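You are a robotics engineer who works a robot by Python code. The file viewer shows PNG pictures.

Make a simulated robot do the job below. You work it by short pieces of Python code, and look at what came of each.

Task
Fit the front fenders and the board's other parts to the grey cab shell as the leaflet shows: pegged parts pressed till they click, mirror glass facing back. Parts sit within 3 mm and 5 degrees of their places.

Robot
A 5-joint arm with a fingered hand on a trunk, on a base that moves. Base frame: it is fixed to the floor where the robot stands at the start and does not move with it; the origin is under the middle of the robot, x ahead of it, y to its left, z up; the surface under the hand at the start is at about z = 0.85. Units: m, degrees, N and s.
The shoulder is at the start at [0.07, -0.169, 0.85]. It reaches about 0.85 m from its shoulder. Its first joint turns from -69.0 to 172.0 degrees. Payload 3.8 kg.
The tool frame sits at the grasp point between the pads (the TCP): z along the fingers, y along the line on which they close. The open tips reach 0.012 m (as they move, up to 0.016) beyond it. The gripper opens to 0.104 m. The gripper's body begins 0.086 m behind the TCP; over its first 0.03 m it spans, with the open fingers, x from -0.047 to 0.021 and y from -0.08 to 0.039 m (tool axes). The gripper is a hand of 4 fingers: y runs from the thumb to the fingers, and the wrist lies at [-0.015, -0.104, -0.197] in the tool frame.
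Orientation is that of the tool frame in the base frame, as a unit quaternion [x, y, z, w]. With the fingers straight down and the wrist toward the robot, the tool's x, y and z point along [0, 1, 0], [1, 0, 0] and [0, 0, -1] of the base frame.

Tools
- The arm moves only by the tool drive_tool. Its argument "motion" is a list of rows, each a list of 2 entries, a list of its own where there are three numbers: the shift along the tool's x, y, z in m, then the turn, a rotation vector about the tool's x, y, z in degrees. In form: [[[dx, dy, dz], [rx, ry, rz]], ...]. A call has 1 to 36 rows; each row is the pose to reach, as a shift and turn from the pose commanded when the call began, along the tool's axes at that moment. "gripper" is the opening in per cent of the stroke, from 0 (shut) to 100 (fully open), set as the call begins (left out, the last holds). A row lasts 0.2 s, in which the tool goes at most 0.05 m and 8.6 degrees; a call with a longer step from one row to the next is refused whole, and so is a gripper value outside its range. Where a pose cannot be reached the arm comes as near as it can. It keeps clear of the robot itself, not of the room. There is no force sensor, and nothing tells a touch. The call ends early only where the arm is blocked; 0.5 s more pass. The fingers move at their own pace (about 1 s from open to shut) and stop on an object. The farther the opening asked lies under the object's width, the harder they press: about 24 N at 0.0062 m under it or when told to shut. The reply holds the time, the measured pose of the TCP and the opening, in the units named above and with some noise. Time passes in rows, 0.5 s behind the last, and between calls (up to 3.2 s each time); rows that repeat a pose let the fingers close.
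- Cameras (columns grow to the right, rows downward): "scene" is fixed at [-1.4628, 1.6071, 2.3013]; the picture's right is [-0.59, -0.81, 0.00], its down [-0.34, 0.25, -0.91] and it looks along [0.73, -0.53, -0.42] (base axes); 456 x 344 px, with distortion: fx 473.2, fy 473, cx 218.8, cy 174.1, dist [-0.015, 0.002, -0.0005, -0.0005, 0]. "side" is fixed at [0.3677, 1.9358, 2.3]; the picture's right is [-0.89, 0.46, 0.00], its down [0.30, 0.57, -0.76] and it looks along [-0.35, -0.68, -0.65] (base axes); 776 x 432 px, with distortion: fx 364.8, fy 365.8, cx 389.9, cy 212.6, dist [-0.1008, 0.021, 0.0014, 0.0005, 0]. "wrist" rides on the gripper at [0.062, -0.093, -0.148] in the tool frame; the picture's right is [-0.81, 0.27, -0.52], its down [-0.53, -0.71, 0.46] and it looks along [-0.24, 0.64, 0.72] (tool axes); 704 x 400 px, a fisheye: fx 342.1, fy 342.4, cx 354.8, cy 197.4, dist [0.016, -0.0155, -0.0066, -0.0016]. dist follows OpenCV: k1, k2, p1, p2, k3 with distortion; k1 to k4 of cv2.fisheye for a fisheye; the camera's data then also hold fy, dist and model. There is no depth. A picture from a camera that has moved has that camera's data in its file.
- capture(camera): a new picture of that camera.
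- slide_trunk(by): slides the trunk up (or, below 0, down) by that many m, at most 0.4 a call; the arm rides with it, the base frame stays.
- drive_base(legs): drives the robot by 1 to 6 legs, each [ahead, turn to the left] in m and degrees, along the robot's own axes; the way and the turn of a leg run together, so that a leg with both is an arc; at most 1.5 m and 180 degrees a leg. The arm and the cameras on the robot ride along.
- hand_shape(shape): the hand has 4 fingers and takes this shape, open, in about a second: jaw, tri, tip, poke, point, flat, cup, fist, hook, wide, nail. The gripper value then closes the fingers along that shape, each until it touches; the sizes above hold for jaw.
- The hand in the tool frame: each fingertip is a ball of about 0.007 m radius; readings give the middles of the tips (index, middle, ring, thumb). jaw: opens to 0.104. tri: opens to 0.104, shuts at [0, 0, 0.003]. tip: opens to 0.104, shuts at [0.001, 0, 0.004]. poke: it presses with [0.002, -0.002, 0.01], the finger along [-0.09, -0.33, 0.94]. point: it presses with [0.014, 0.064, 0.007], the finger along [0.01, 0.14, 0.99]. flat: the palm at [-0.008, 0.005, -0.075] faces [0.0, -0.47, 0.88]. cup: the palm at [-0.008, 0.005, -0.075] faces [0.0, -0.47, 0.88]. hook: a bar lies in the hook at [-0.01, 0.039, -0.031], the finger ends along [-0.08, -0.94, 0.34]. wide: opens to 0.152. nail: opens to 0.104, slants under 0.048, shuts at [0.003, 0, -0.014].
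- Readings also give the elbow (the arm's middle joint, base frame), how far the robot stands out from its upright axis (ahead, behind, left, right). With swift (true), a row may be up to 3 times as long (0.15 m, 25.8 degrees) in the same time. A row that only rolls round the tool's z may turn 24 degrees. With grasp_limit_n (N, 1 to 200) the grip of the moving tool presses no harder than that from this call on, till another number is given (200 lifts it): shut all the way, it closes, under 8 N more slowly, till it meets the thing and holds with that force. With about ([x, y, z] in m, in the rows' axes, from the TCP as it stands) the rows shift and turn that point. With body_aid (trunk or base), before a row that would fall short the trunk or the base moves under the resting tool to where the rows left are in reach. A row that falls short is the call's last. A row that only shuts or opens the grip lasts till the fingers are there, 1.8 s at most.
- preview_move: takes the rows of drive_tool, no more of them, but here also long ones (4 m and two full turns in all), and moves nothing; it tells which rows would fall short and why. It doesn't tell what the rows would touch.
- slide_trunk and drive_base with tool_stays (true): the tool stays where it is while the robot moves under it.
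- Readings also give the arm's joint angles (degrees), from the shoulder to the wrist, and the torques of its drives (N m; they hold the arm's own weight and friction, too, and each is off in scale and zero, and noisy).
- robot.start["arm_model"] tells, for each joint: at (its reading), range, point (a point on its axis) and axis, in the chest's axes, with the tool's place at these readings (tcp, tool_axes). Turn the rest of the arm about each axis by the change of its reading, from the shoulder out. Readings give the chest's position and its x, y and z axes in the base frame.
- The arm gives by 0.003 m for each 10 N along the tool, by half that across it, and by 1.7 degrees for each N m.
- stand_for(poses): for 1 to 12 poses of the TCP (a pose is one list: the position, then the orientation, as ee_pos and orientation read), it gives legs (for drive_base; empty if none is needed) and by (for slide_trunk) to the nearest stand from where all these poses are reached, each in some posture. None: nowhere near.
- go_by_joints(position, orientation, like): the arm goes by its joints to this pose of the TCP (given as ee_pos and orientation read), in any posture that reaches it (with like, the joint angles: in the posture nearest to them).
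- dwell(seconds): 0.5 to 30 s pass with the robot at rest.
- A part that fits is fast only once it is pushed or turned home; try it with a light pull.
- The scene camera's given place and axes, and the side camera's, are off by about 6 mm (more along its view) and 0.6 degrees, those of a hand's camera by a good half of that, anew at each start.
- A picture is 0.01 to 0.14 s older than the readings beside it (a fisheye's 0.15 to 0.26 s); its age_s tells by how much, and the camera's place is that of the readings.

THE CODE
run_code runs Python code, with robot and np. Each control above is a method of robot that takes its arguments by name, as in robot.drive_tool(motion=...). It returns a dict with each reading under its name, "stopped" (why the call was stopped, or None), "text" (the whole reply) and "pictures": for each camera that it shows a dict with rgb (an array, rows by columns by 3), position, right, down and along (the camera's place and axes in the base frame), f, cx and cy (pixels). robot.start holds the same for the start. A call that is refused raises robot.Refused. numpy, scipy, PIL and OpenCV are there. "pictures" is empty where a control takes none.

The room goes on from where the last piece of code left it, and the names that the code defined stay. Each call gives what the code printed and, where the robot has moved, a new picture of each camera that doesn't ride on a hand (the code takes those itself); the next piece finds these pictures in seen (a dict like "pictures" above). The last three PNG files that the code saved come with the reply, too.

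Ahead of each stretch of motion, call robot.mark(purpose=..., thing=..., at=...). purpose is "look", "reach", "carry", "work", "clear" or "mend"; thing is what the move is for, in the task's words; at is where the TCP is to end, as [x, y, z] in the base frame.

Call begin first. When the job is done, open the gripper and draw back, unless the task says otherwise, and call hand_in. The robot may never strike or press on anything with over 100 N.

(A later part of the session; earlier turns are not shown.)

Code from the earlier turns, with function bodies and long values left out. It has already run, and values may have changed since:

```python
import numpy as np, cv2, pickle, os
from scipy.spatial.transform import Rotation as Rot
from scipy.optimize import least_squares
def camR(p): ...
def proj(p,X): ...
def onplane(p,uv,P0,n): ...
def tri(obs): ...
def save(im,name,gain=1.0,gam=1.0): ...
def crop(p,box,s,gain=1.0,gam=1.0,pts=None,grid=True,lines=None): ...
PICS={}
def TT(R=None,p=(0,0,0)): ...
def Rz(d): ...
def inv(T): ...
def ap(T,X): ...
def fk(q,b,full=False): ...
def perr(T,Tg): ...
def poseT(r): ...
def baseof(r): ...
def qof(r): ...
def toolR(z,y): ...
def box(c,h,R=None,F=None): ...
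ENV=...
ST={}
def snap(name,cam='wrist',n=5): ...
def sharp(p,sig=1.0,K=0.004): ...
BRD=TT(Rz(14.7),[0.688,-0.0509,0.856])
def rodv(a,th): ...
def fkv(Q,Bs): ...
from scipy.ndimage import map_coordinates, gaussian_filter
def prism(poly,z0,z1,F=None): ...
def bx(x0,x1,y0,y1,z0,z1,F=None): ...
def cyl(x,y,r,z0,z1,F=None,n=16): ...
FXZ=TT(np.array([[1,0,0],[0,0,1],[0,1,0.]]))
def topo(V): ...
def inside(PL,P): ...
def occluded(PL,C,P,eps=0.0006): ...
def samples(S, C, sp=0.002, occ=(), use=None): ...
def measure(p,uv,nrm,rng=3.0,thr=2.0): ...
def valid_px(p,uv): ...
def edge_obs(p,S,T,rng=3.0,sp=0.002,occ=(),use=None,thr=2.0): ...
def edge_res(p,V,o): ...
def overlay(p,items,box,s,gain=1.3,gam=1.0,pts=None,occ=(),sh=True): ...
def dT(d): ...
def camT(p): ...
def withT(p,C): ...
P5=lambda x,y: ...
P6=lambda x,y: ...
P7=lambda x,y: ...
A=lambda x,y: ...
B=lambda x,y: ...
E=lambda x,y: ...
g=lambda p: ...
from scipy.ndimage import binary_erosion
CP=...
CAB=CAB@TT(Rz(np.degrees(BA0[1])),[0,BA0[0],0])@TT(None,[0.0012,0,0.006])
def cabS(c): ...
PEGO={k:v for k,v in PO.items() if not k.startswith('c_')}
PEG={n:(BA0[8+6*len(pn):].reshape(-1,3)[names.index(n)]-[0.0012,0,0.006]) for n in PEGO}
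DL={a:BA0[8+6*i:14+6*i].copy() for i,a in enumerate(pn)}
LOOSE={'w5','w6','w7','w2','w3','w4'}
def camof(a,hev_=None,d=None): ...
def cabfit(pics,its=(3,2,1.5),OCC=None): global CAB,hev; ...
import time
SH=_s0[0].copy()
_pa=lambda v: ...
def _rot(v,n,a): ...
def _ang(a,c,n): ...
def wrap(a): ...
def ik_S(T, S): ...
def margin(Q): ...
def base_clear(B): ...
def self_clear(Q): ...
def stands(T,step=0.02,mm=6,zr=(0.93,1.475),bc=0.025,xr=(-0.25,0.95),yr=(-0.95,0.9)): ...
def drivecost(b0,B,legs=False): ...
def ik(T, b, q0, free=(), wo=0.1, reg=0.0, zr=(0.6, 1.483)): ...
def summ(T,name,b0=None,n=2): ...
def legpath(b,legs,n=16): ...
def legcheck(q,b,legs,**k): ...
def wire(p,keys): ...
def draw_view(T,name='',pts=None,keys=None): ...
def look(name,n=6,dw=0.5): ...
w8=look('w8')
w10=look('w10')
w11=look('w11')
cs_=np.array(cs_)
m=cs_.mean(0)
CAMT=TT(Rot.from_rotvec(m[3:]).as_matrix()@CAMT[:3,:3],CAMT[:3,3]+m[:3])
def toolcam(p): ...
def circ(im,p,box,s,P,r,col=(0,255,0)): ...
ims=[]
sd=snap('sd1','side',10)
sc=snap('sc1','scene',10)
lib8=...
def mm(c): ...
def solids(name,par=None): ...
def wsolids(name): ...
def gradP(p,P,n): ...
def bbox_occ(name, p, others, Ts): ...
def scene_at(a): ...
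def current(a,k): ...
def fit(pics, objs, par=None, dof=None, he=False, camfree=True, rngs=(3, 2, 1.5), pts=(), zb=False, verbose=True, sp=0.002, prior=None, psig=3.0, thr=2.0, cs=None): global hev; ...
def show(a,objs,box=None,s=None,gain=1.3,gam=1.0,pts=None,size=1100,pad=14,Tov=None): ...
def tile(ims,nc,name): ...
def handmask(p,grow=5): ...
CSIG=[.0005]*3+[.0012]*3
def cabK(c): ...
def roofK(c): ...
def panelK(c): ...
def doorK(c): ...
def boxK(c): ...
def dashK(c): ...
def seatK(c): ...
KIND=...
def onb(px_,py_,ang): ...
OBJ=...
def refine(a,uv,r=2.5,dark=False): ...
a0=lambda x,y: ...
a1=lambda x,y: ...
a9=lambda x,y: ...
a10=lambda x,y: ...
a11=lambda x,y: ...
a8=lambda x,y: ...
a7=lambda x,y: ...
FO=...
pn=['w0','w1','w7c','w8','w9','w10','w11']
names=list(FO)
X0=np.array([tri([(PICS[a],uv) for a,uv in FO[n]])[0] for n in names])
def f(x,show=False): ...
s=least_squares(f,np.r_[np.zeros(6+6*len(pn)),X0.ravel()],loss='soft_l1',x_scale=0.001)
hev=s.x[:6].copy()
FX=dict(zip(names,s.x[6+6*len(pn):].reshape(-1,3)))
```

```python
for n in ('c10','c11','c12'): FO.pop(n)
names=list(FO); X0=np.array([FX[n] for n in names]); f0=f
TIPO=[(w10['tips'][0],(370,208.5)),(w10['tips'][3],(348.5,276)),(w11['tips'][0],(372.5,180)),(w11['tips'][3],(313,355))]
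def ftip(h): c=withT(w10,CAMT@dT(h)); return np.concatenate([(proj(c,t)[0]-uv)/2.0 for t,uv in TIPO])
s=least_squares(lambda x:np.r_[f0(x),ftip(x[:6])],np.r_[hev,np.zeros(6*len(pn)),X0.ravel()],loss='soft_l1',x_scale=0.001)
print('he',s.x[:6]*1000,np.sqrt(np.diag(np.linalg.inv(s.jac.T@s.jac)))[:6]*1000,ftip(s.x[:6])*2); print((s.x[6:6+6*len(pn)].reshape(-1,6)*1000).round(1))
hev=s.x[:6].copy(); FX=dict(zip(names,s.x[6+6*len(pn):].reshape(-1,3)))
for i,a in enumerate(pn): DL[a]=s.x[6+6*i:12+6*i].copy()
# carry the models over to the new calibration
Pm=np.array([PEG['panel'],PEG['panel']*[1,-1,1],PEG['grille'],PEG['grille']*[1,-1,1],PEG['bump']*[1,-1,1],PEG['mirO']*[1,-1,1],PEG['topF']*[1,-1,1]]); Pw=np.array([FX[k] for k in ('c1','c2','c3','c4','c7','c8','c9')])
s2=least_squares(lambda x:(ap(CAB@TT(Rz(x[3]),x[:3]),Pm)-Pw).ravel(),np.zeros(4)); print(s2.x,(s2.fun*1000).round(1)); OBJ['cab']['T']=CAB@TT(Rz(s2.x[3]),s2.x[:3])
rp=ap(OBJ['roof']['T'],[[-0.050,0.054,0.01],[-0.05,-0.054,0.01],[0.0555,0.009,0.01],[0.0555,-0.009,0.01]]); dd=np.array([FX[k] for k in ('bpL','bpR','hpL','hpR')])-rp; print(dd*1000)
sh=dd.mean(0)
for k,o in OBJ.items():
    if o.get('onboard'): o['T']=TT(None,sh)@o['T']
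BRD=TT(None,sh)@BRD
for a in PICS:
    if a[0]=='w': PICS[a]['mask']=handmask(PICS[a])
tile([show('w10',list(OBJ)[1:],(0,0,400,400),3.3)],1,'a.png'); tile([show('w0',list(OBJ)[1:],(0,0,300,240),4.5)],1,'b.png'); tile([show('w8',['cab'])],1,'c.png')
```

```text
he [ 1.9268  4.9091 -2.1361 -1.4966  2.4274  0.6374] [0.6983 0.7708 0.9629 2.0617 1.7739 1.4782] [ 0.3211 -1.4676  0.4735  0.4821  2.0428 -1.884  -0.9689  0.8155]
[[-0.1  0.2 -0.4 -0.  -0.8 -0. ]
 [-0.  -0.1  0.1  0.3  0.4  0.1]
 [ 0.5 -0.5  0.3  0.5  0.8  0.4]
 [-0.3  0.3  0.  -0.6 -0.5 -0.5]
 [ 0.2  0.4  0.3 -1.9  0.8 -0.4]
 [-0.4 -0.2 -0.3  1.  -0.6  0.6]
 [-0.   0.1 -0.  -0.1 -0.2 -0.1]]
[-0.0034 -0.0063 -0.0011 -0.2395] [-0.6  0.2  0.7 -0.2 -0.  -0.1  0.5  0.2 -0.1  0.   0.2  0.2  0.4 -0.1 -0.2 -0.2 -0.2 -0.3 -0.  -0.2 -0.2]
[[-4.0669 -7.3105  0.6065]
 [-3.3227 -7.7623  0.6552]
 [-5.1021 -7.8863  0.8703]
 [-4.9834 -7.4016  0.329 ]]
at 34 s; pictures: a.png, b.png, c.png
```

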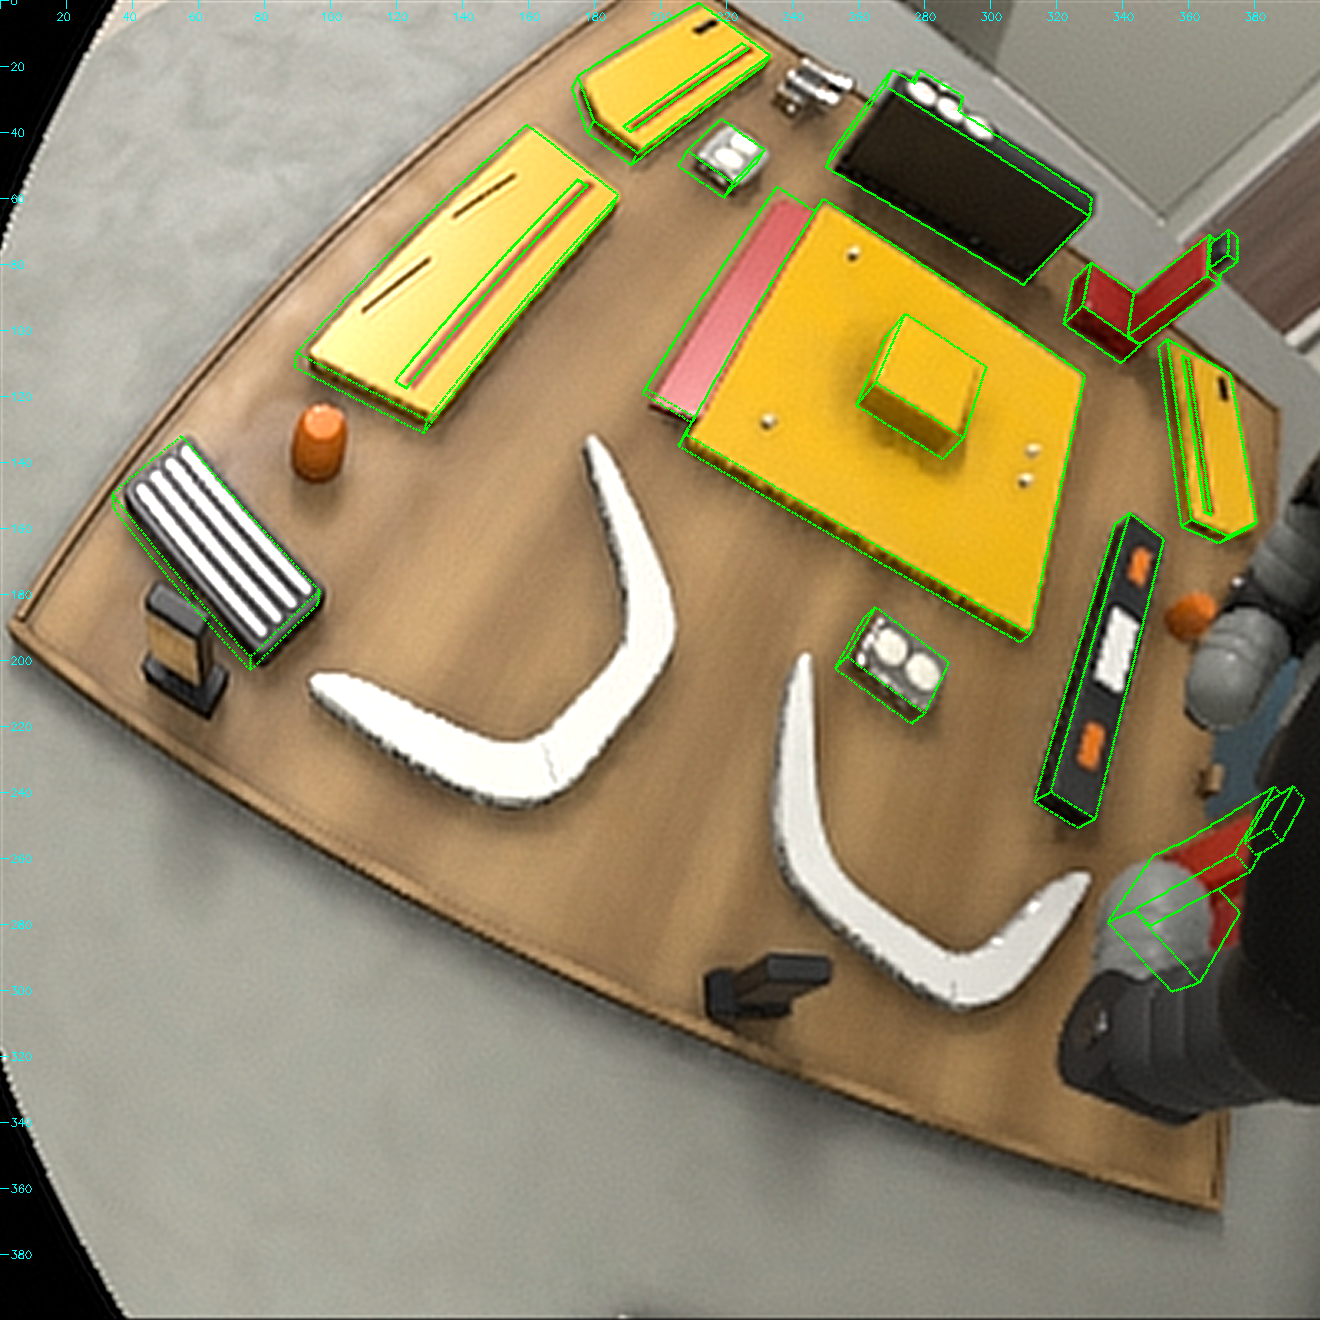

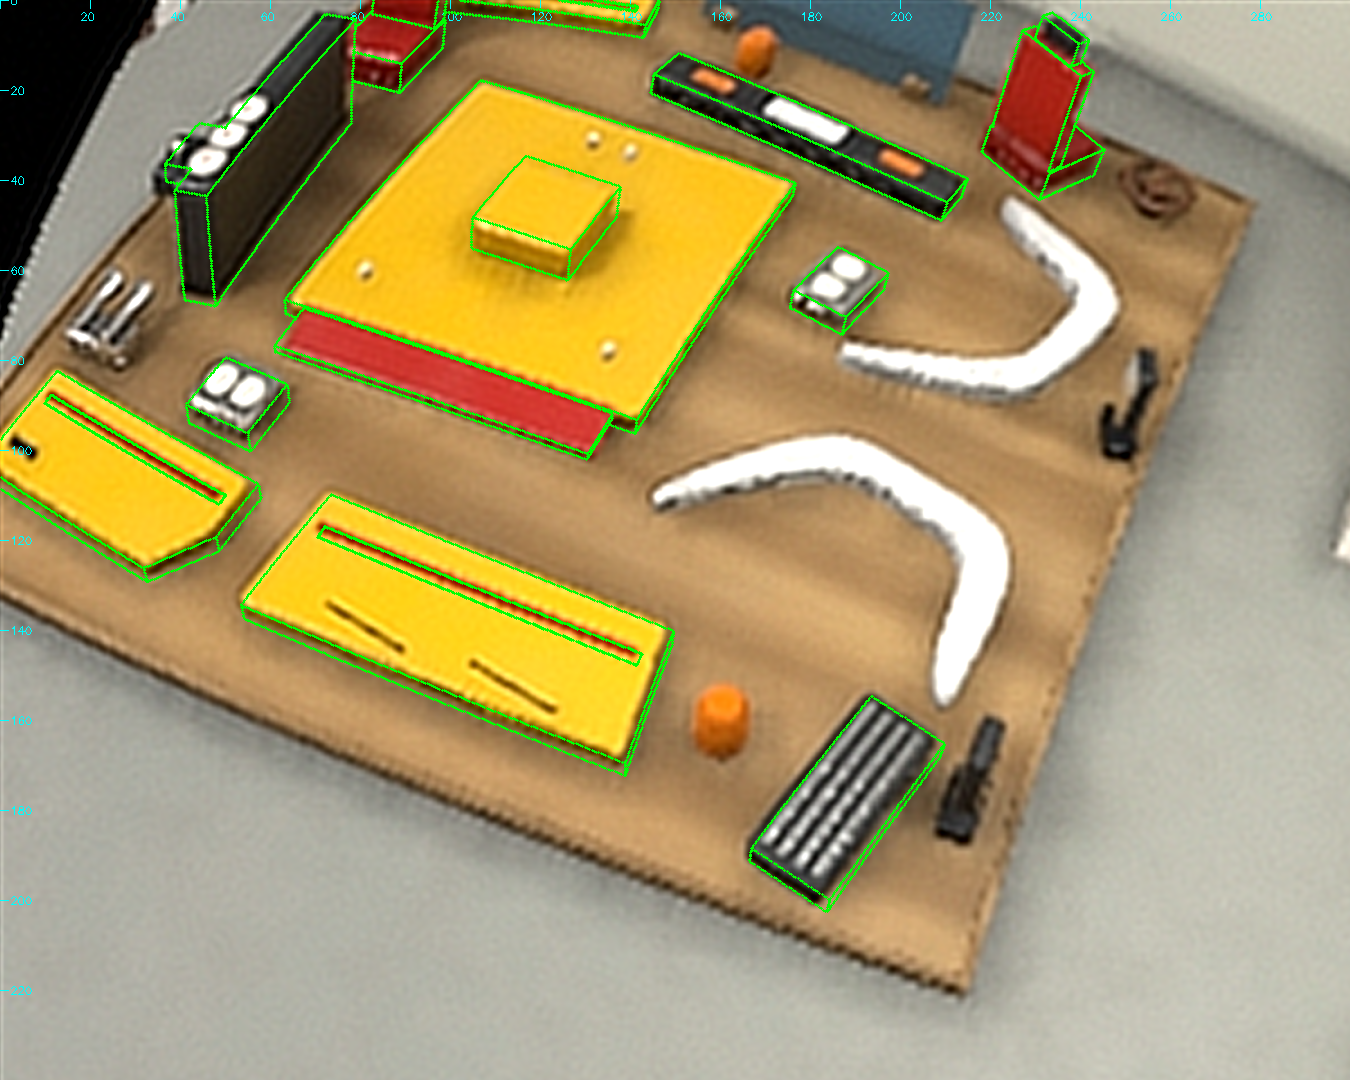

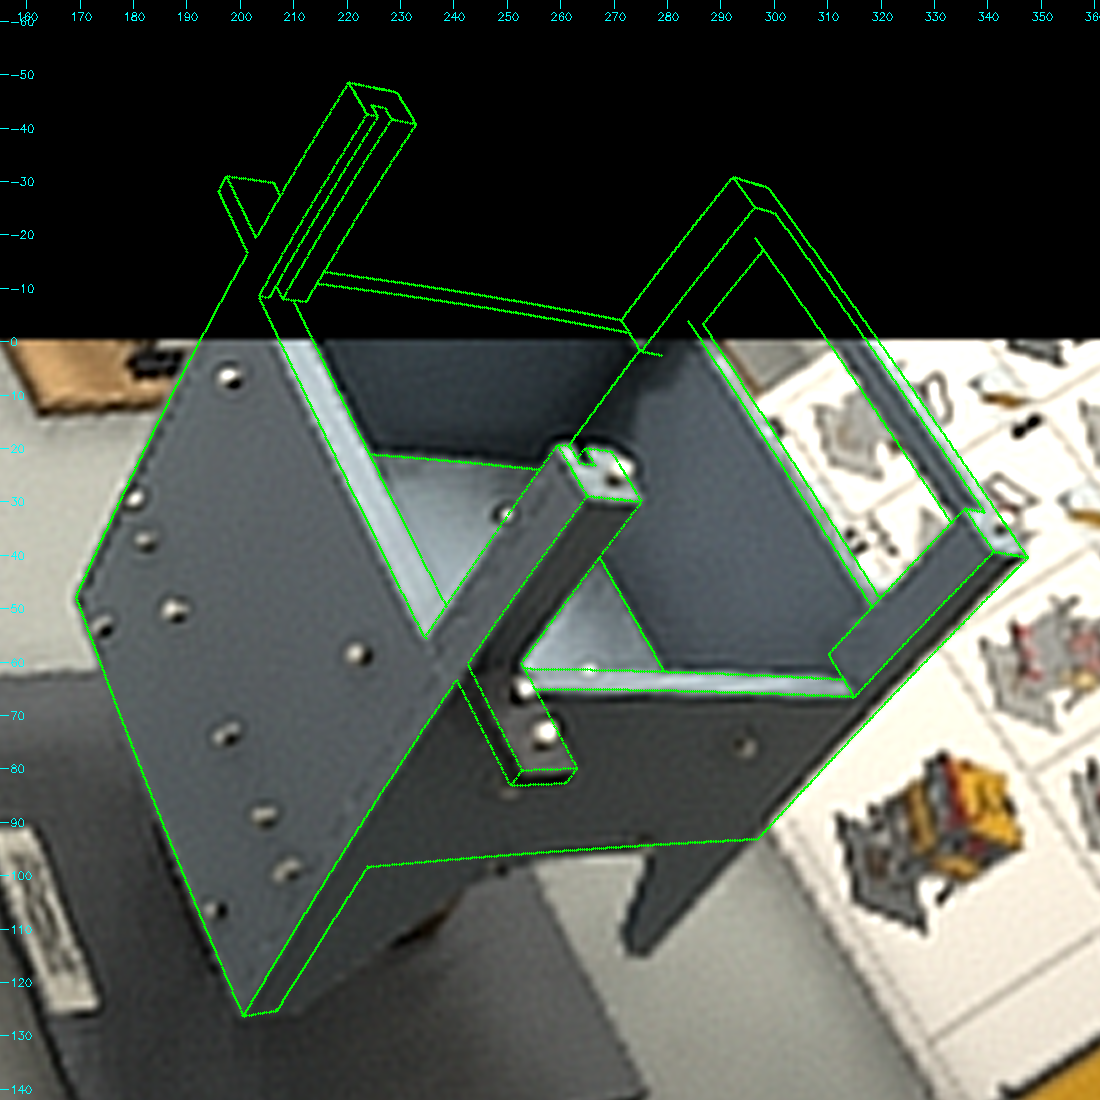

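```python
CAB=OBJ['cab']['T']
uv=[a8(*x)[1] for x in [(325,376),(447,300),(530,290),(519,343),(531,345),(585,228),(452,250),(530,285),(448,296)]]
print(ap(inv(CAB),onplane(camof('w8'),uv,ap(CAB,[0,-0.075,0]),CAB[:3,1]))*1000)
print(ap(inv(CAB),onplane(camof('w0'),[E(*x)[1] for x in [(293,468),(418,205),(372,205),(361,190),(430,205),(398,323)]],ap(CAB,[0,0.075,0]),CAB[:3,1]))*1000)
save(crop(sharp(w8),(190,50,330,140),10,2.5,0.9),'a.png')
```

```text
[[-57.3087 -75.     -63.3073]
 [-15.3497 -75.     -13.2518]
 [ 32.7247 -75.     -10.4336]
 [ 57.772  -75.     -57.6732]
 [ 68.6345 -75.     -61.1488]
 [ 33.6006 -75.      35.6534]
 [-33.7244 -75.      22.5513]
 [ 29.8622 -75.      -6.3284]
 [-16.5538 -75.     -10.2222]]
[[-53.0953  75.     -69.5405]
 [ 30.4529  75.     -12.2451]
 [ 50.9241  75.     -49.9188]
 [ 65.4814  75.     -63.0613]
 [ 25.665   75.      -3.4378]
 [-18.1608  75.     -11.1755]]
at 34 s; pictures: a.png
```

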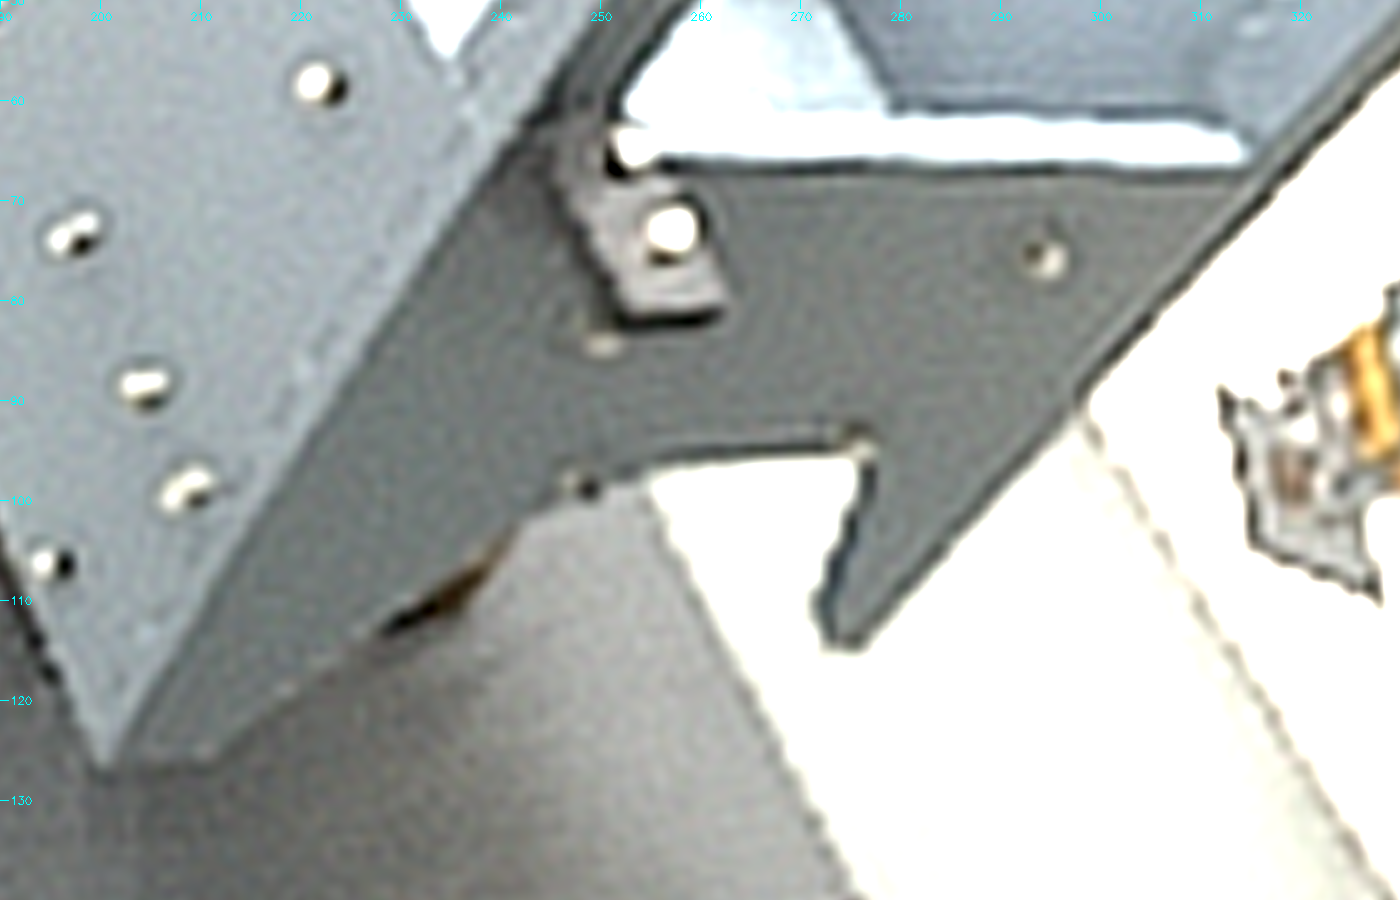

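```python
def cabK(c0):
    S=[s for i,s in enumerate(cabS(dict(c0,pl=95,plx0=-94,plx1=94,plz=-119,plt=4))) if i!=4]; c=mm(c0); hl,hw=c['hl'],c['hw']
    for s in (1,-1):
        S.append(prism([(-hl+c['tf'],-0.005),(-hl+c['tf'],c['zb']),(c['a0'],c['zb']),(c['a1'],-0.012),(c['a1']+0.002,-0.005)],s*(hw-c['ts']),s*hw,FXZ))
        S.append(prism([(hl,-0.005),(c['a2'],-0.005),(c['a3'],c['zb2']),(hl,c['zb2'])],s*(hw-c['ts']),s*hw,FXZ))
    return S
KIND['cab']=(cabK,dict(KIND['cab'][1],a0=-55,a1=-19,a2=29,a3=60,zb2=-62))
src=open('lib8.py').read().replace("if he: pr(idx['he'],hev,[.003]*3+[.006]*3)","""if he:
                pr(idx['he'],hev,[.003]*3+[.006]*3); r=ftip(hev); J=np.stack([(ftip(hev+1e-6*e)-r)/1e-6 for e in np.eye(6)],1); H[:6,:6]+=J.T@J; g[:6]+=J.T@r""")
open('lib8.py','w').write(src); exec(src)
# start the loose pictures from their old cab-relative poses
for a in ('w2','w5','w6','w7'):
    obs=[(ap(CAB,PEG[n]*[1,sg,1]),uv) for n in PEGO for sg,o in zip((1,-1),PEGO[n]) for aa,uv in o if aa==a]
    s=least_squares(lambda d:np.concatenate([proj(camof(a,None,d),P)[0]-uv for P,uv in obs]+[d/0.02]),np.zeros(6),x_scale=0.001); DL[a]=s.x; print(a,(s.x*1000).round(1),np.abs(s.fun).max().round(2))
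PICS['w7c']['mask']=PICS['w7']['mask']
BP=[k for k in OBJ if k!='cab']; t=time.time()
allp=['w0','w1','w2','w5','w6','w7c','w8','w9','w10','w11']
fit(allp,list(OBJ),par={k:True for k in KIND},dof={**{k:[0,1,5] for k in BP},'cab':[0,1,2,5]},he=True,zb=True,rngs=(3,2.5,2,1.5,1.5))
print(time.time()-t,OBJ['cab']['T'],OBJ['roof']['T'][2,3])
tile([show('w11',['seatB'],size=600),show('w10',['seatB'],size=600),show('w1',['seatB'],size=600),show('w0',['seatA'],size=600),show('w9',['seatA'],size=600),show('w2',['seatA'],size=600)],3,'a.png')
tile([show('w10',list(OBJ)[1:],(0,0,400,400),3.3)],1,'b.png'); tile([show('w11',list(OBJ)[1:],(0,0,400,400),3.3)],1,'c.png')
```

```text
w2 [ 1.2 -0.1  0.1  0.9  2.   5.8] 0.42
w5 [ 0.3 -0.4 -0.8  8.3  1.1  0.4] 0.53
w6 [  0.1  -3.7   2.5 -18.2 -14.2  12.6] 0.91
w7 [-0.6 -1.5 -0.2 -5.8  4.3 -0.3] 0.61
  cab w0:163/0.18 w1:409/0.22 w2:433/0.28 w5:1046/0.17 w6:638/0.18 w7c:990/0.23 w8:744/0.24
  roof w0:744/0.17 w1:759/0.23 w2:473/0.28 w9:728/0.25 w10:743/0.24 w11:575/0.22
  panel w0:533/0.15 w1:535/0.09 w2:407/0.12 w9:529/0.10 w10:529/0.10 w11:382/0.15
  doorR w0:305/0.20 w1:377/0.05 w9:462/0.17 w10:442/0.17 w11:460/0.19
  doorL w0:68/0.27 w1:434/0.21 w2:95/0.25 w9:436/0.23 w10:365/0.22 w11:108/0.24
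  grille w0:131/0.34 w1:135/0.44 w2:138/0.51 w9:135/0.15 w10:133/0.32
  bumper w0:249/0.23 w1:264/0.31 w2:245/0.17 w9:256/0.21 w10:260/0.20 w11:79/0.16
  hl1 w0:81/0.35 w1:79/0.35 w9:86/0.29 w10:87/0.29 w11:87/0.52
  hl2 w0:84/0.36 w1:87/0.64 w2:87/0.35 w9:87/0.34 w10:86/0.46 w11:14/0.36
  dash w0:252/0.22 w1:292/0.37 w9:290/0.28 w10:288/0.27 w11:241/0.30
  seatB w0:107/0.34 w1:281/0.25 w9:262/0.30 w10:268/0.39 w11:220/0.32
  seatA w0:238/0.47 w1:247/0.59 w2:218/0.71 w9:161/0.63
he [ 2.16  4.48 -2.82 -1.68  2.26 -0.24] sd [0.42 0.39 0.52 0.88 0.71 0.78]
  cam w0 [ 0.5  0.7 -0.7 -0.5 -1.   1. ]
  cam w1 [-0.5 -0.6  1.2  1.2  0.2 -1.2]
  cam w2 [ 2.1  0.4 -0.5  1.1 -2.9  2.3]
  cam w5 [ 0.   1.  -1.4 11.   2.6 -4. ]
  cam w6 [  1.3  -3.    2.7 -16.2 -17.2   9. ]
  cam w7c [-0.2  0.5 -0.1  0.4  1.3 -0.7]
  cam w8 [-0.2 -0.2 -0.2 -0.7 -0.1 -0.3]
  cam w9 [ 0.5  0.1  0.6 -1.3  0.5  0.1]
  cam w10 [-0.2 -0.2 -0.8  1.  -0.6  0.8]
  cam w11 [ 0.1 -0.1  0.  -0.1  0.1  0.3]
cab {'hw': 74.6, 'hl': 69.7, 'ts': 6.0, 'tr': 5.8, 'tf': 10.0, 'zs': 55.9, 'zt': 111.8, 'zb': -63.9, 'rpx': 13.6, 'rpy': 14.6, 'fpx': 13.8, 'fpy': 9.7, 'rib': 5.0, 'r1': 3.0, 'r2': 6.8, 'zw0': 69.7, 'zw1': 102.5, 'bx0': -69.7, 'bx1': -56.0, 'by': 103.4, 'bz0': 58.8, 'bz1': 64.0, 'a0': -52.6, 'a1': -18.0, 'a2': 28.6, 'a3': 60.4, 'zb2': -62.2}
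roof {'hl': 71.7, 'hw': 77.2, 't': 7.8, 'bx0': -23.4, 'bx1': 14.5, 'bw': 21.1, 'bh': 22.1, 'vl': 21.3, 'vw': 67.3, 'vz0': 2.6, 'vz1': 7.3}
panel {'wb': 65.8, 'wt': 72.0, 'h': 23.9, 't': 8.1, 'sw': 59.7, 's0': -8.3, 's1': -8.3}
door {'l': 58.2, 'h': 22.1, 'cx': -43.6, 'cy': 1.4, 't': 8.0, 'sx0': -51.9, 'sx1': 51.5, 's0': -13.9, 's1': -9.1}
grille {'l': 32.6, 'h': 13.7, 't': 1.8}
bumper {'l': 74.5, 'h': 11.0, 't': 9.7}
hl {'l': 14.7, 'h': 11.7, 't': 8.3}
dash {'d': 8.0, 'l': 55.2, 'h': 54.8, 'bx': 21.8, 'by0': 20.5, 'by1': 43.9, 'bz0': 44.0, 'bz1': 50.6}
seat {'l': 17.2, 'w': 18.3, 'ch': 13.9, 'b0': 12.9, 'b1': 20.1, 'bh': 68.8, 'bw': 17.0, 'h0': 14.1, 'h1': 17.5, 'hh': 80.0, 'hw': 10.0, 'lean': 1.5}
  sd roof [0.44 0.47 1.31]
  sd panel [0.37 0.35 1.34]
  sd doorR [0.51 0.43 1.74]
  sd doorL [0.64 0.64 2.68]
  sd grille [0.35 0.35 3.77]
  sd bumper [0.57 0.51 1.74]
  sd hl1 [ 0.52  0.43 11.16]
  sd hl2 [ 0.45  0.47 13.12]
  sd dash [0.57 0.5  2.95]
  sd seatB [0.6  0.66 7.76]
  sd seatA [0.54 0.61 9.89]
  sd cab [0.44 0.38 0.67 1.16]
14.00334882736206 [[ 0.9902 -0.1399  0.      0.7348]
 [ 0.1399  0.9902  0.     -0.2824]
 [ 0.      0.      1.      0.9751]
 [ 0.      0.      0.      1.    ]] 0.8553444417469475
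at 34 s; pictures: a.png, b.png, c.png
```

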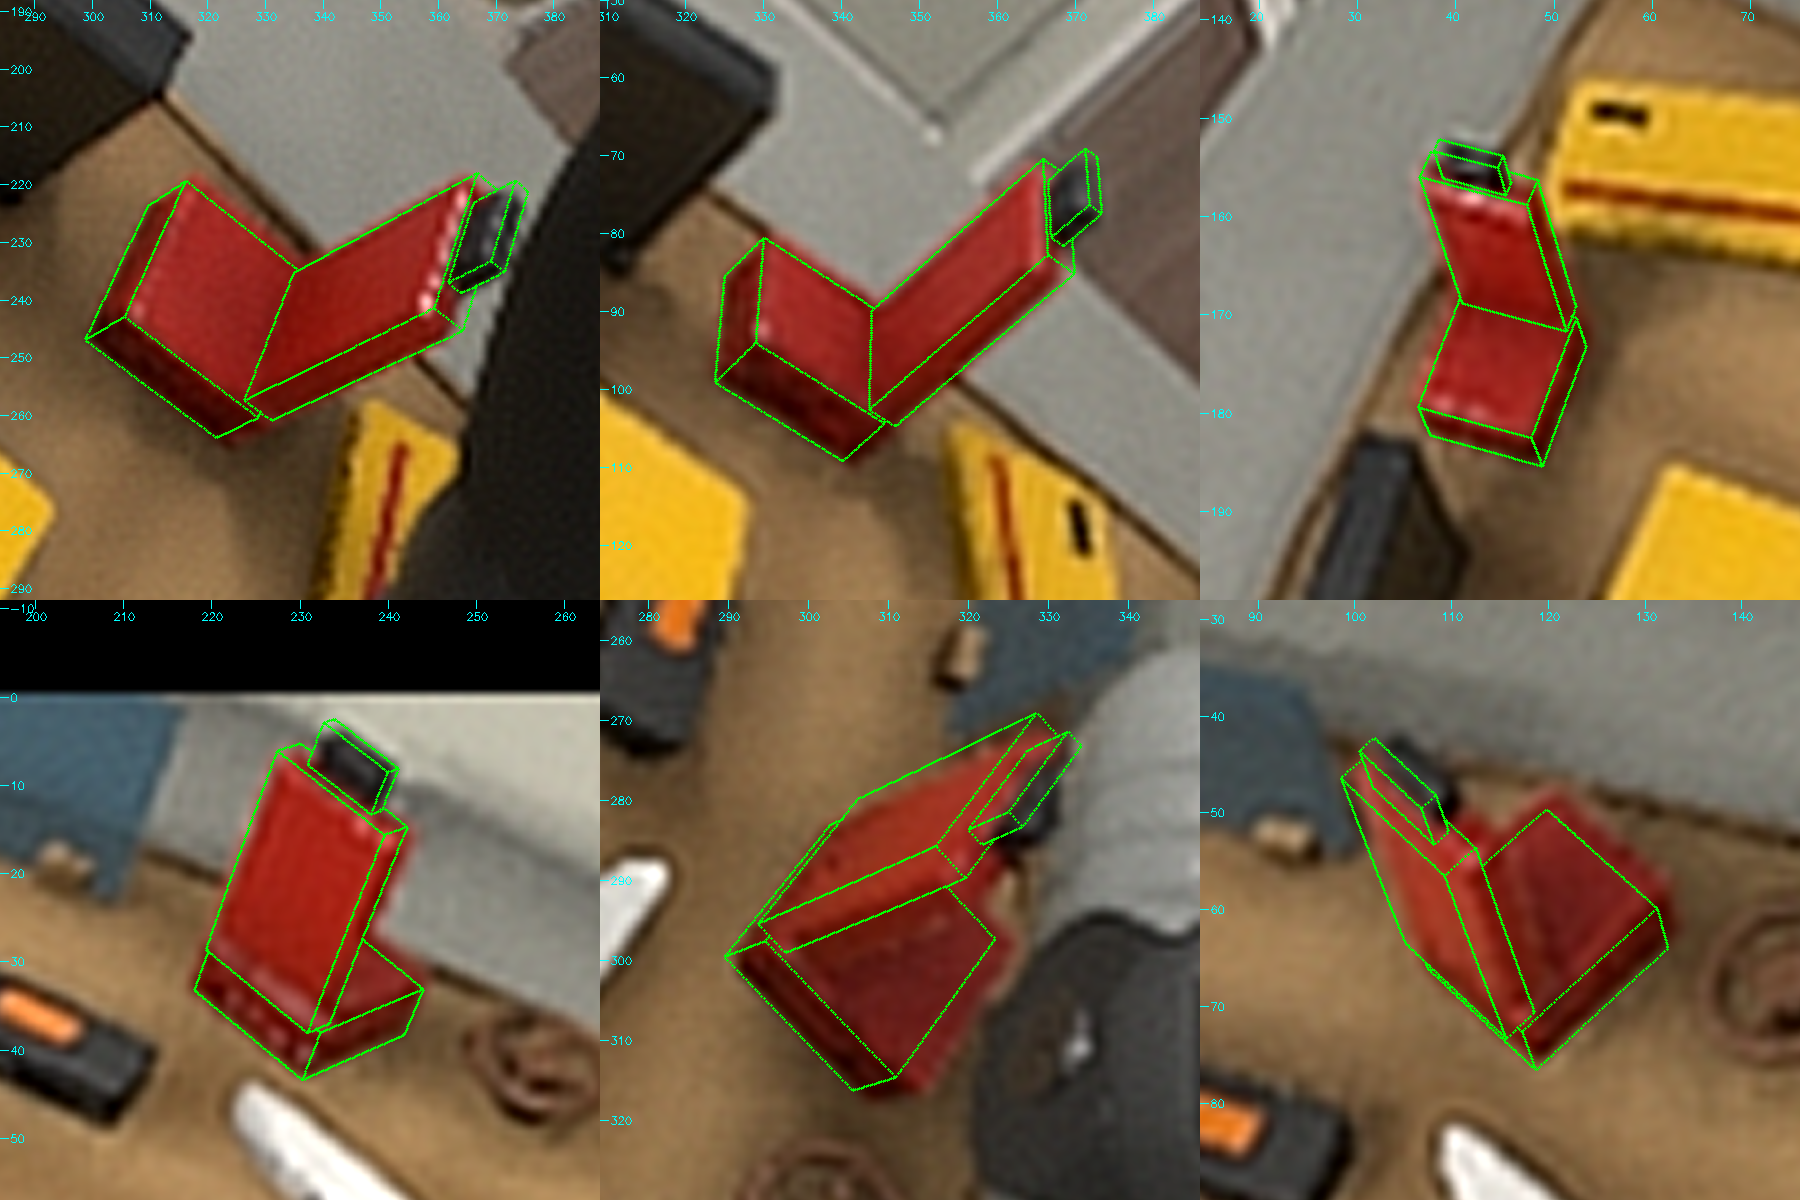

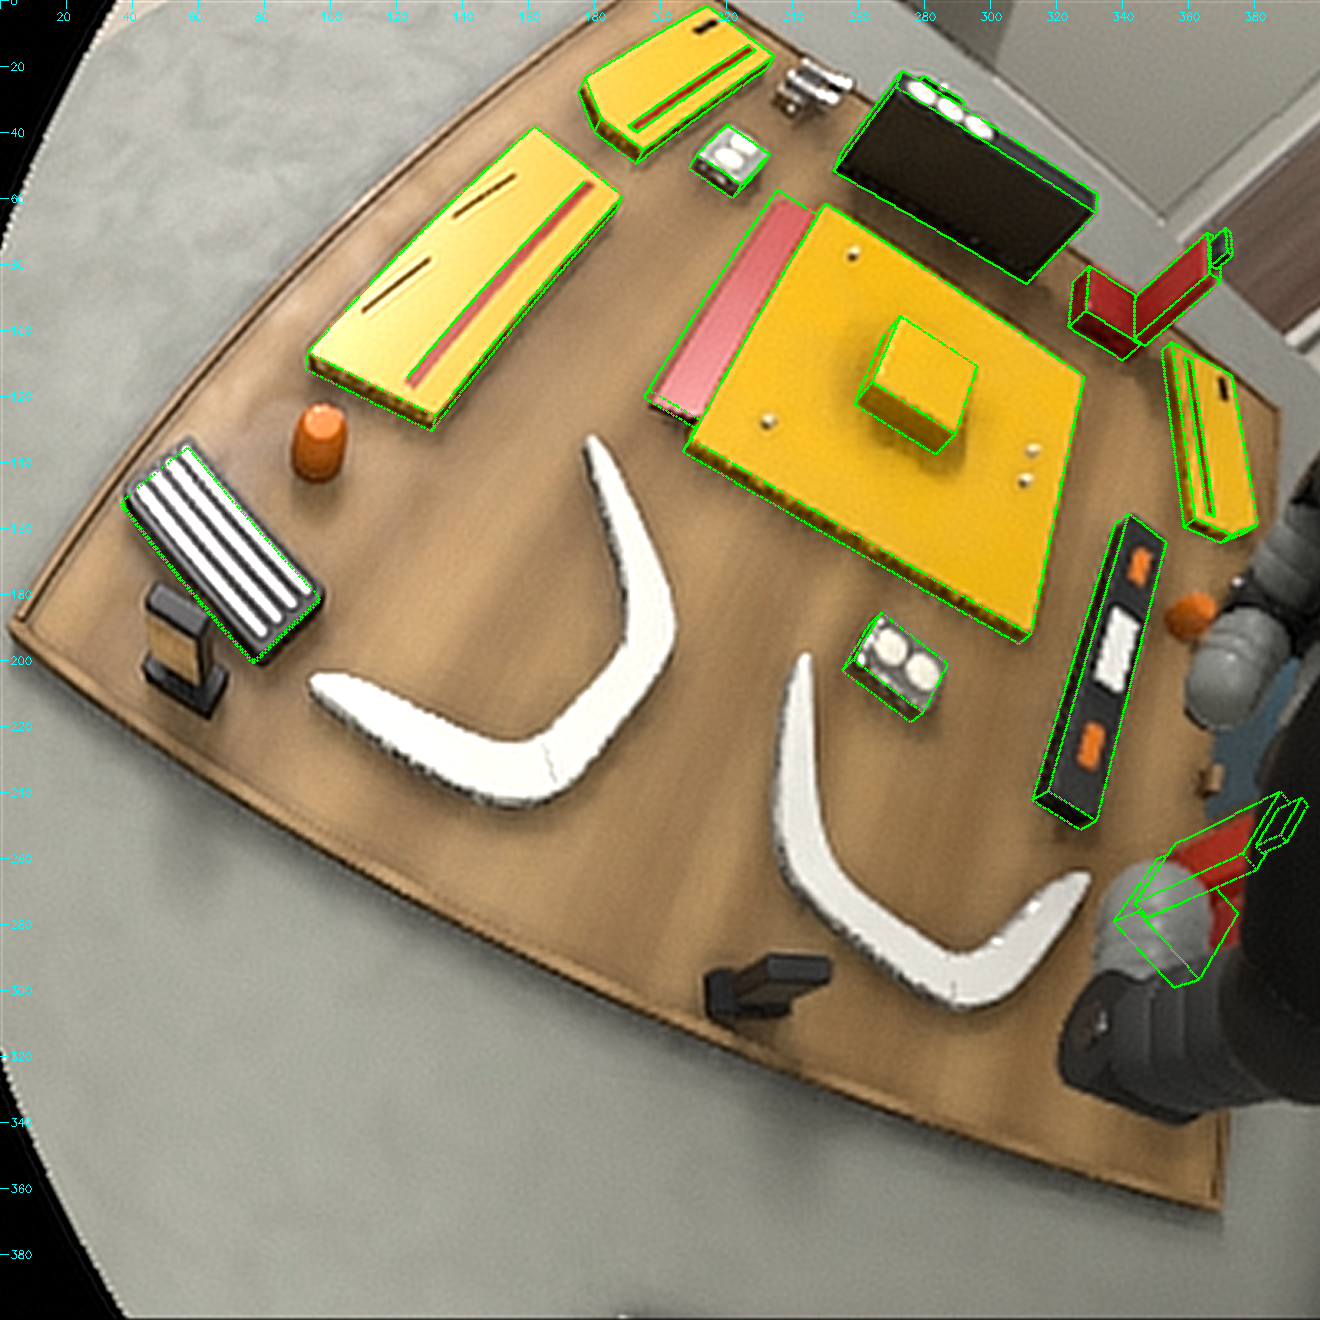

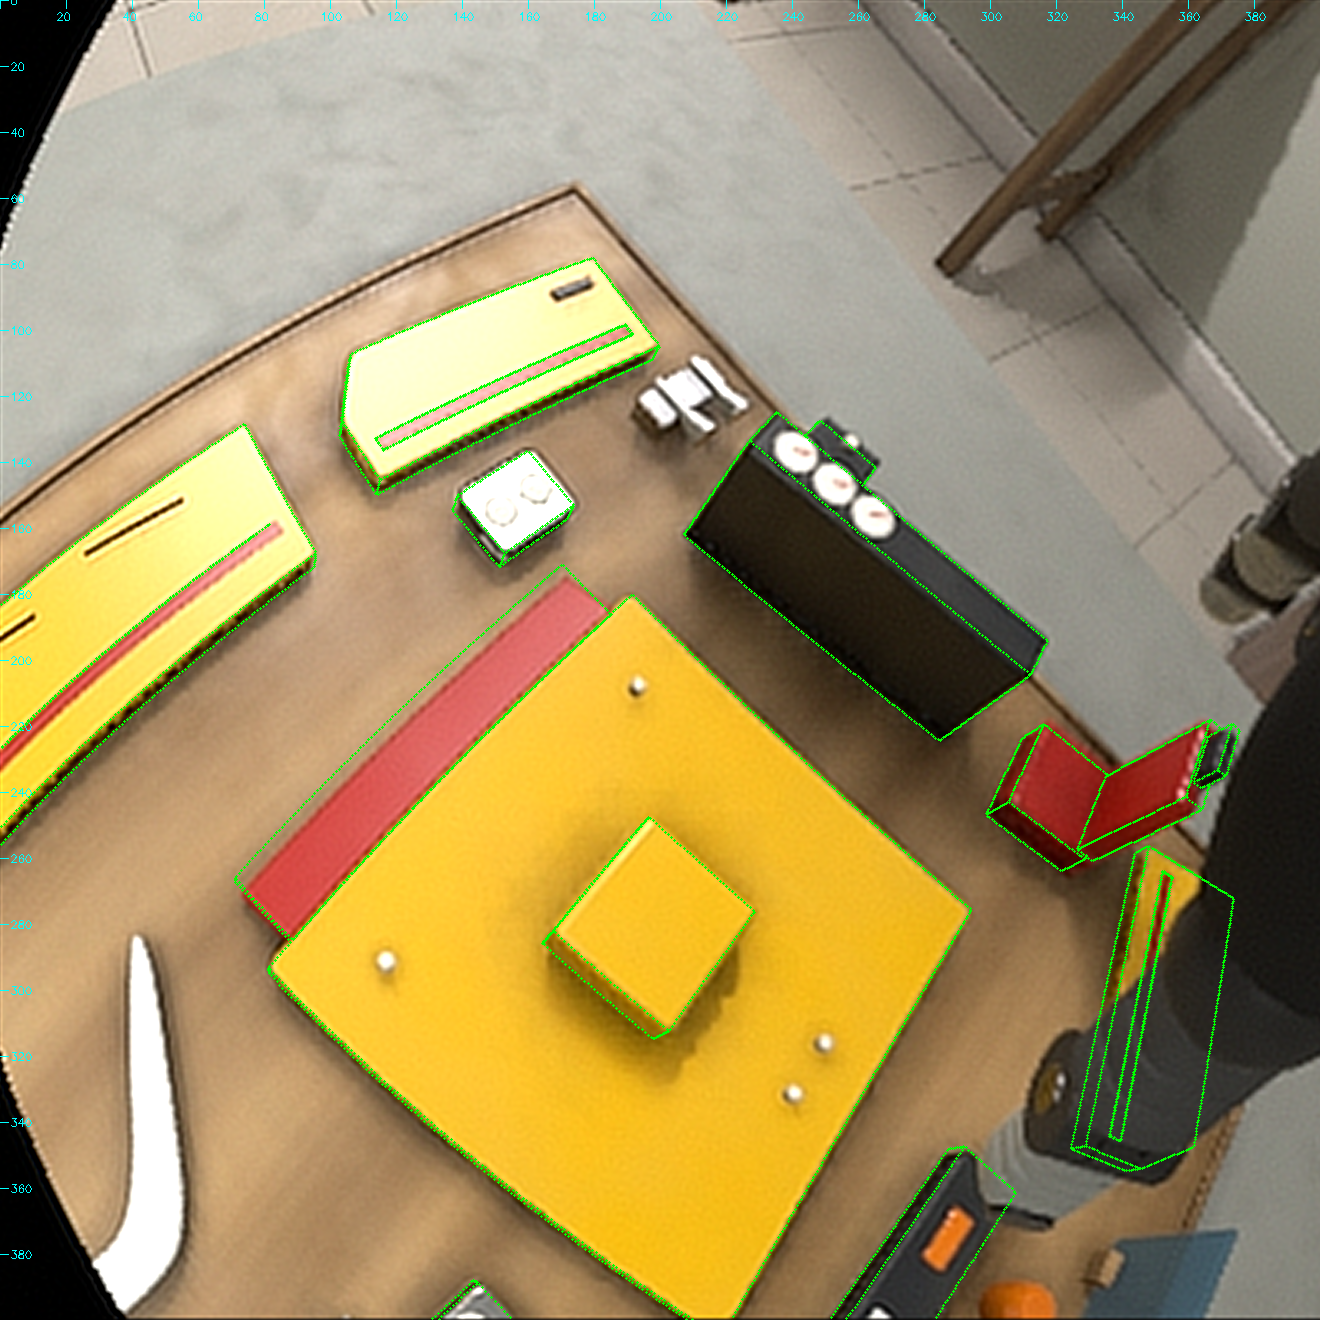

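```python
KIND['seat'][1].update(l=19,w=19,ch=14,b0=10,b1=19,bh=68,bw=18,h0=11.5,h1=17.5,hh=80,hw=10,lean=0)
OBJ['seatA']['T']=OBJ['seatA']['T']@TT(None,[-0.0015,0,0]); OBJ['seatB']['T']=OBJ['seatB']['T']@TT(None,[0.0015,0,0])
fit(['w0','w1','w2','w9','w10','w11'],['seatA','seatB'],par={'seat':True},dof={'seatA':[0,1,5],'seatB':[0,1,5]},camfree=False,rngs=(2,1.5,1.5),psig=1.0)
KIND['panel'][1].update(s0=-13,s1=-8.3); KIND['grille'][1].update(t=8,l=32,h=13)
CAB=OBJ['cab']['T']
def envbox(name,pad=0.001):
    V=np.concatenate(solids(name)); lo,hi=V.min(0),V.max(0); return box((lo+hi)/2,(hi-lo)/2+pad,F=OBJ[name]['T'])
ENV['cab']=box([0,0,-0.005],[0.072,0.078,0.122],F=CAB); ENV['brk']=box([-0.063,0,0.065],[0.008,0.106,0.007],F=CAB)
ENV['seatA']=envbox('seatA'); ENV['seatB']=envbox('seatB'); ENV['dashb']=envbox('dash')
ENV['parts']=box([0.21,0.215,0.005],[0.21,0.215,0.006],F=BRD); ENV['wind']=box([0.397,0.22,0.03],[0.008,0.066,0.03],F=BRD); ENV['mir']=box([0.14,0.018,0.025],[0.11,0.008,0.025],F=BRD)
def fixed_xy(T,b,mm_=6,zr=(0.95,1.48),step=0.01,tol=0.012):
    # stands that need only a turn and the trunk
    hs=np.arange(-60,200,1.0); zs=np.arange(zr[1],zr[0],-step); Hh,Z=np.meshgrid(np.radians(hs),zs); Hh=Hh.ravel()
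    S=np.c_[b[0]+np.cos(Hh)*SH[0]-np.sin(Hh)*SH[1],b[1]+np.sin(Hh)*SH[0]+np.cos(Hh)*SH[1],Z.ravel()]
    Q,B=ik_S(T,S); k=(margin(Q)>mm_)&(np.linalg.norm(B[:,:2]-b[:2],axis=1)<tol*0.3); Q,B=Q[k],B[k]
    if len(Q): k=self_clear(Q)>0.01; Q,B=Q[k],B[k]
    return Q,B
def lst(Q,B,n=5):
    if len(Q)==0: print('   none'); return
    for i in np.unique(np.linspace(0,len(Q)-1,n).astype(int)): print('   q',Q[i].round(0),'b',B[i].round(3),'m',margin(Q[i]).round(0))
def Gseat(s_,phi): return TT(toolR([np.sin(np.radians(phi)),0,-np.cos(np.radians(phi))],[0,s_,0]),[0.0145,0,0.060])@TT(None,[-0.0005,0,-0.003])
for phi in (22,30):
    for nm,Fp in (('B',OBJ['seatB']['T']),('L',CAB@TT(None,[0.032,0.032,0])),('R',CAB@TT(None,[0.032,-0.032,0]))):
        print(phi,nm); lst(*fixed_xy(Fp@Gseat(-1,phi),ST['b']),n=6)
tile([show('w11',['seatB'],size=600),show('w10',['seatB'],size=600),show('w1',['seatB'],size=600),show('w0',['seatA'],size=600),show('w9',['seatA'],size=600),show('w2',['seatA'],size=600)],3,'a.png')
```

```text
seatA w0:239/0.43 w1:251/0.43 w2:255/0.36 w9:153/0.38 w10:4/0.65
  seatB w0:110/0.27 w1:281/0.25 w9:261/0.24 w10:273/0.28 w11:232/0.27
seat {'l': 19.0, 'w': 18.9, 'ch': 14.1, 'b0': 10.8, 'b1': 19.0, 'bh': 67.5, 'bw': 17.8, 'h0': 12.9, 'h1': 17.5, 'hh': 79.0, 'hw': 8.9, 'lean': -0.2}
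  sd seatA [0.17 0.2  8.22]
  sd seatB [0.17 0.22 6.52]
22 B
   q [ 34.  52.  20. -79. 137.] b [  0.179   0.    100.334   1.35 ] m [8.]
   q [ 33.  52.  33. -89. 135.] b [ 0.18  -0.002 96.927  1.32 ] m [21.]
   q [ 33.  52.  41. -96. 134.] b [ 0.178  0.002 94.812  1.29 ] m [19.]
   q [  34.   53.   47. -102.  131.] b [ 0.18  -0.002 94.035  1.25 ] m [13.]
   q [  34.   54.   50. -105.  130.] b [ 0.177  0.004 93.064  1.23 ] m [10.]
   q [  36.   56.   54. -109.  128.] b [ 0.177  0.004 92.897  1.2  ] m [6.]
22 L
   q [ -7.  43. 102. -94. 125.] b [ 0.176 -0.002 30.114  1.48 ] m [21.]
   q [ -5.  42. 104. -97. 122.] b [ 0.177 -0.    28.442  1.46 ] m [18.]
   q [ -4.  42. 106. -98. 121.] b [ 0.179  0.002 27.447  1.45 ] m [17.]
   q [  -1.   42.  108. -101.  118.] b [ 0.18   0.003 26.072  1.43 ] m [14.]
   q [   1.   42.  110. -104.  116.] b [ 0.181  0.004 24.898  1.41 ] m [11.]
   q [   4.   41.  112. -108.  113.] b [ 0.181  0.004 23.923  1.39 ] m [7.]
22 R
   q [ -2.  42.  95. -86. 117.] b [ 0.177  0.    23.335  1.48 ] m [29.]
   q [  2.  41.  99. -91. 113.] b [ 0.178  0.001 21.14   1.45 ] m [24.]
   q [  5.  41. 102. -96. 109.] b [ 0.177  0.    19.437  1.42 ] m [19.]
   q [  8.  40. 104. -99. 106.] b [ 0.181  0.003 17.883  1.4  ] m [16.]
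   q [  12.   40.  106. -103.  103.] b [ 0.178  0.001 16.94   1.37 ] m [12.]
   q [  16.   40.  108. -108.  100.] b [ 0.178  0.001 15.911  1.34 ] m [7.]
30 B
   q [ 26.  51.  23. -74. 148.] b [  0.178   0.001 102.115   1.38 ] m [11.]
   q [ 24.  51.  39. -86. 146.] b [ 0.179 -0.001 97.589  1.34 ] m [26.]
   q [ 24.  51.  46. -93. 144.] b [ 0.179 -0.001 95.782  1.31 ] m [22.]
   q [ 25.  52.  54. -99. 141.] b [ 0.178  0.001 93.842  1.27 ] m [16.]
   q [  27.   54.   58. -103.  139.] b [ 0.178  0.    93.193  1.24 ] m [12.]
   q [  29.   55.   62. -108.  136.] b [ 0.177  0.003 92.431  1.2  ] m [7.]
30 L
   q [-18.  49. 105. -87. 141.] b [ 0.177 -0.    33.39   1.48 ] m [28.]
   q [-13.  48. 109. -92. 136.] b [ 0.178  0.    30.295  1.45 ] m [23.]
   q [-10.  47. 112. -95. 132.] b [ 0.18   0.003 28.147  1.43 ] m [20.]
   q [  -5.   46.  114. -100.  127.] b [ 0.178  0.001 26.182  1.4  ] m [15.]
   q [  -0.   45.  117. -104.  122.] b [ 0.177  0.    24.328  1.37 ] m [11.]
   q [   5.   44.  119. -109.  117.] b [ 0.179  0.002 22.501  1.34 ] m [6.]
30 R
   q [-12.  47.  99. -80. 132.] b [ 0.178  0.001 26.165  1.48 ] m [35.]
   q [ -4.  45. 104. -87. 122.] b [ 0.177  0.    21.366  1.43 ] m [28.]
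   q [  1.  44. 107. -92. 117.] b [ 0.178  0.001 18.934  1.4  ] m [23.]
   q [  6.  43. 110. -97. 112.] b [ 0.178  0.001 17.118  1.37 ] m [18.]
   q [  10.   41.  112. -101.  108.] b [ 0.18   0.002 15.321  1.34 ] m [14.]
   q [  18.   40.  115. -108.  102.] b [ 0.179  0.002 13.655  1.29 ] m [7.]
at 34 s; pictures: a.png
```

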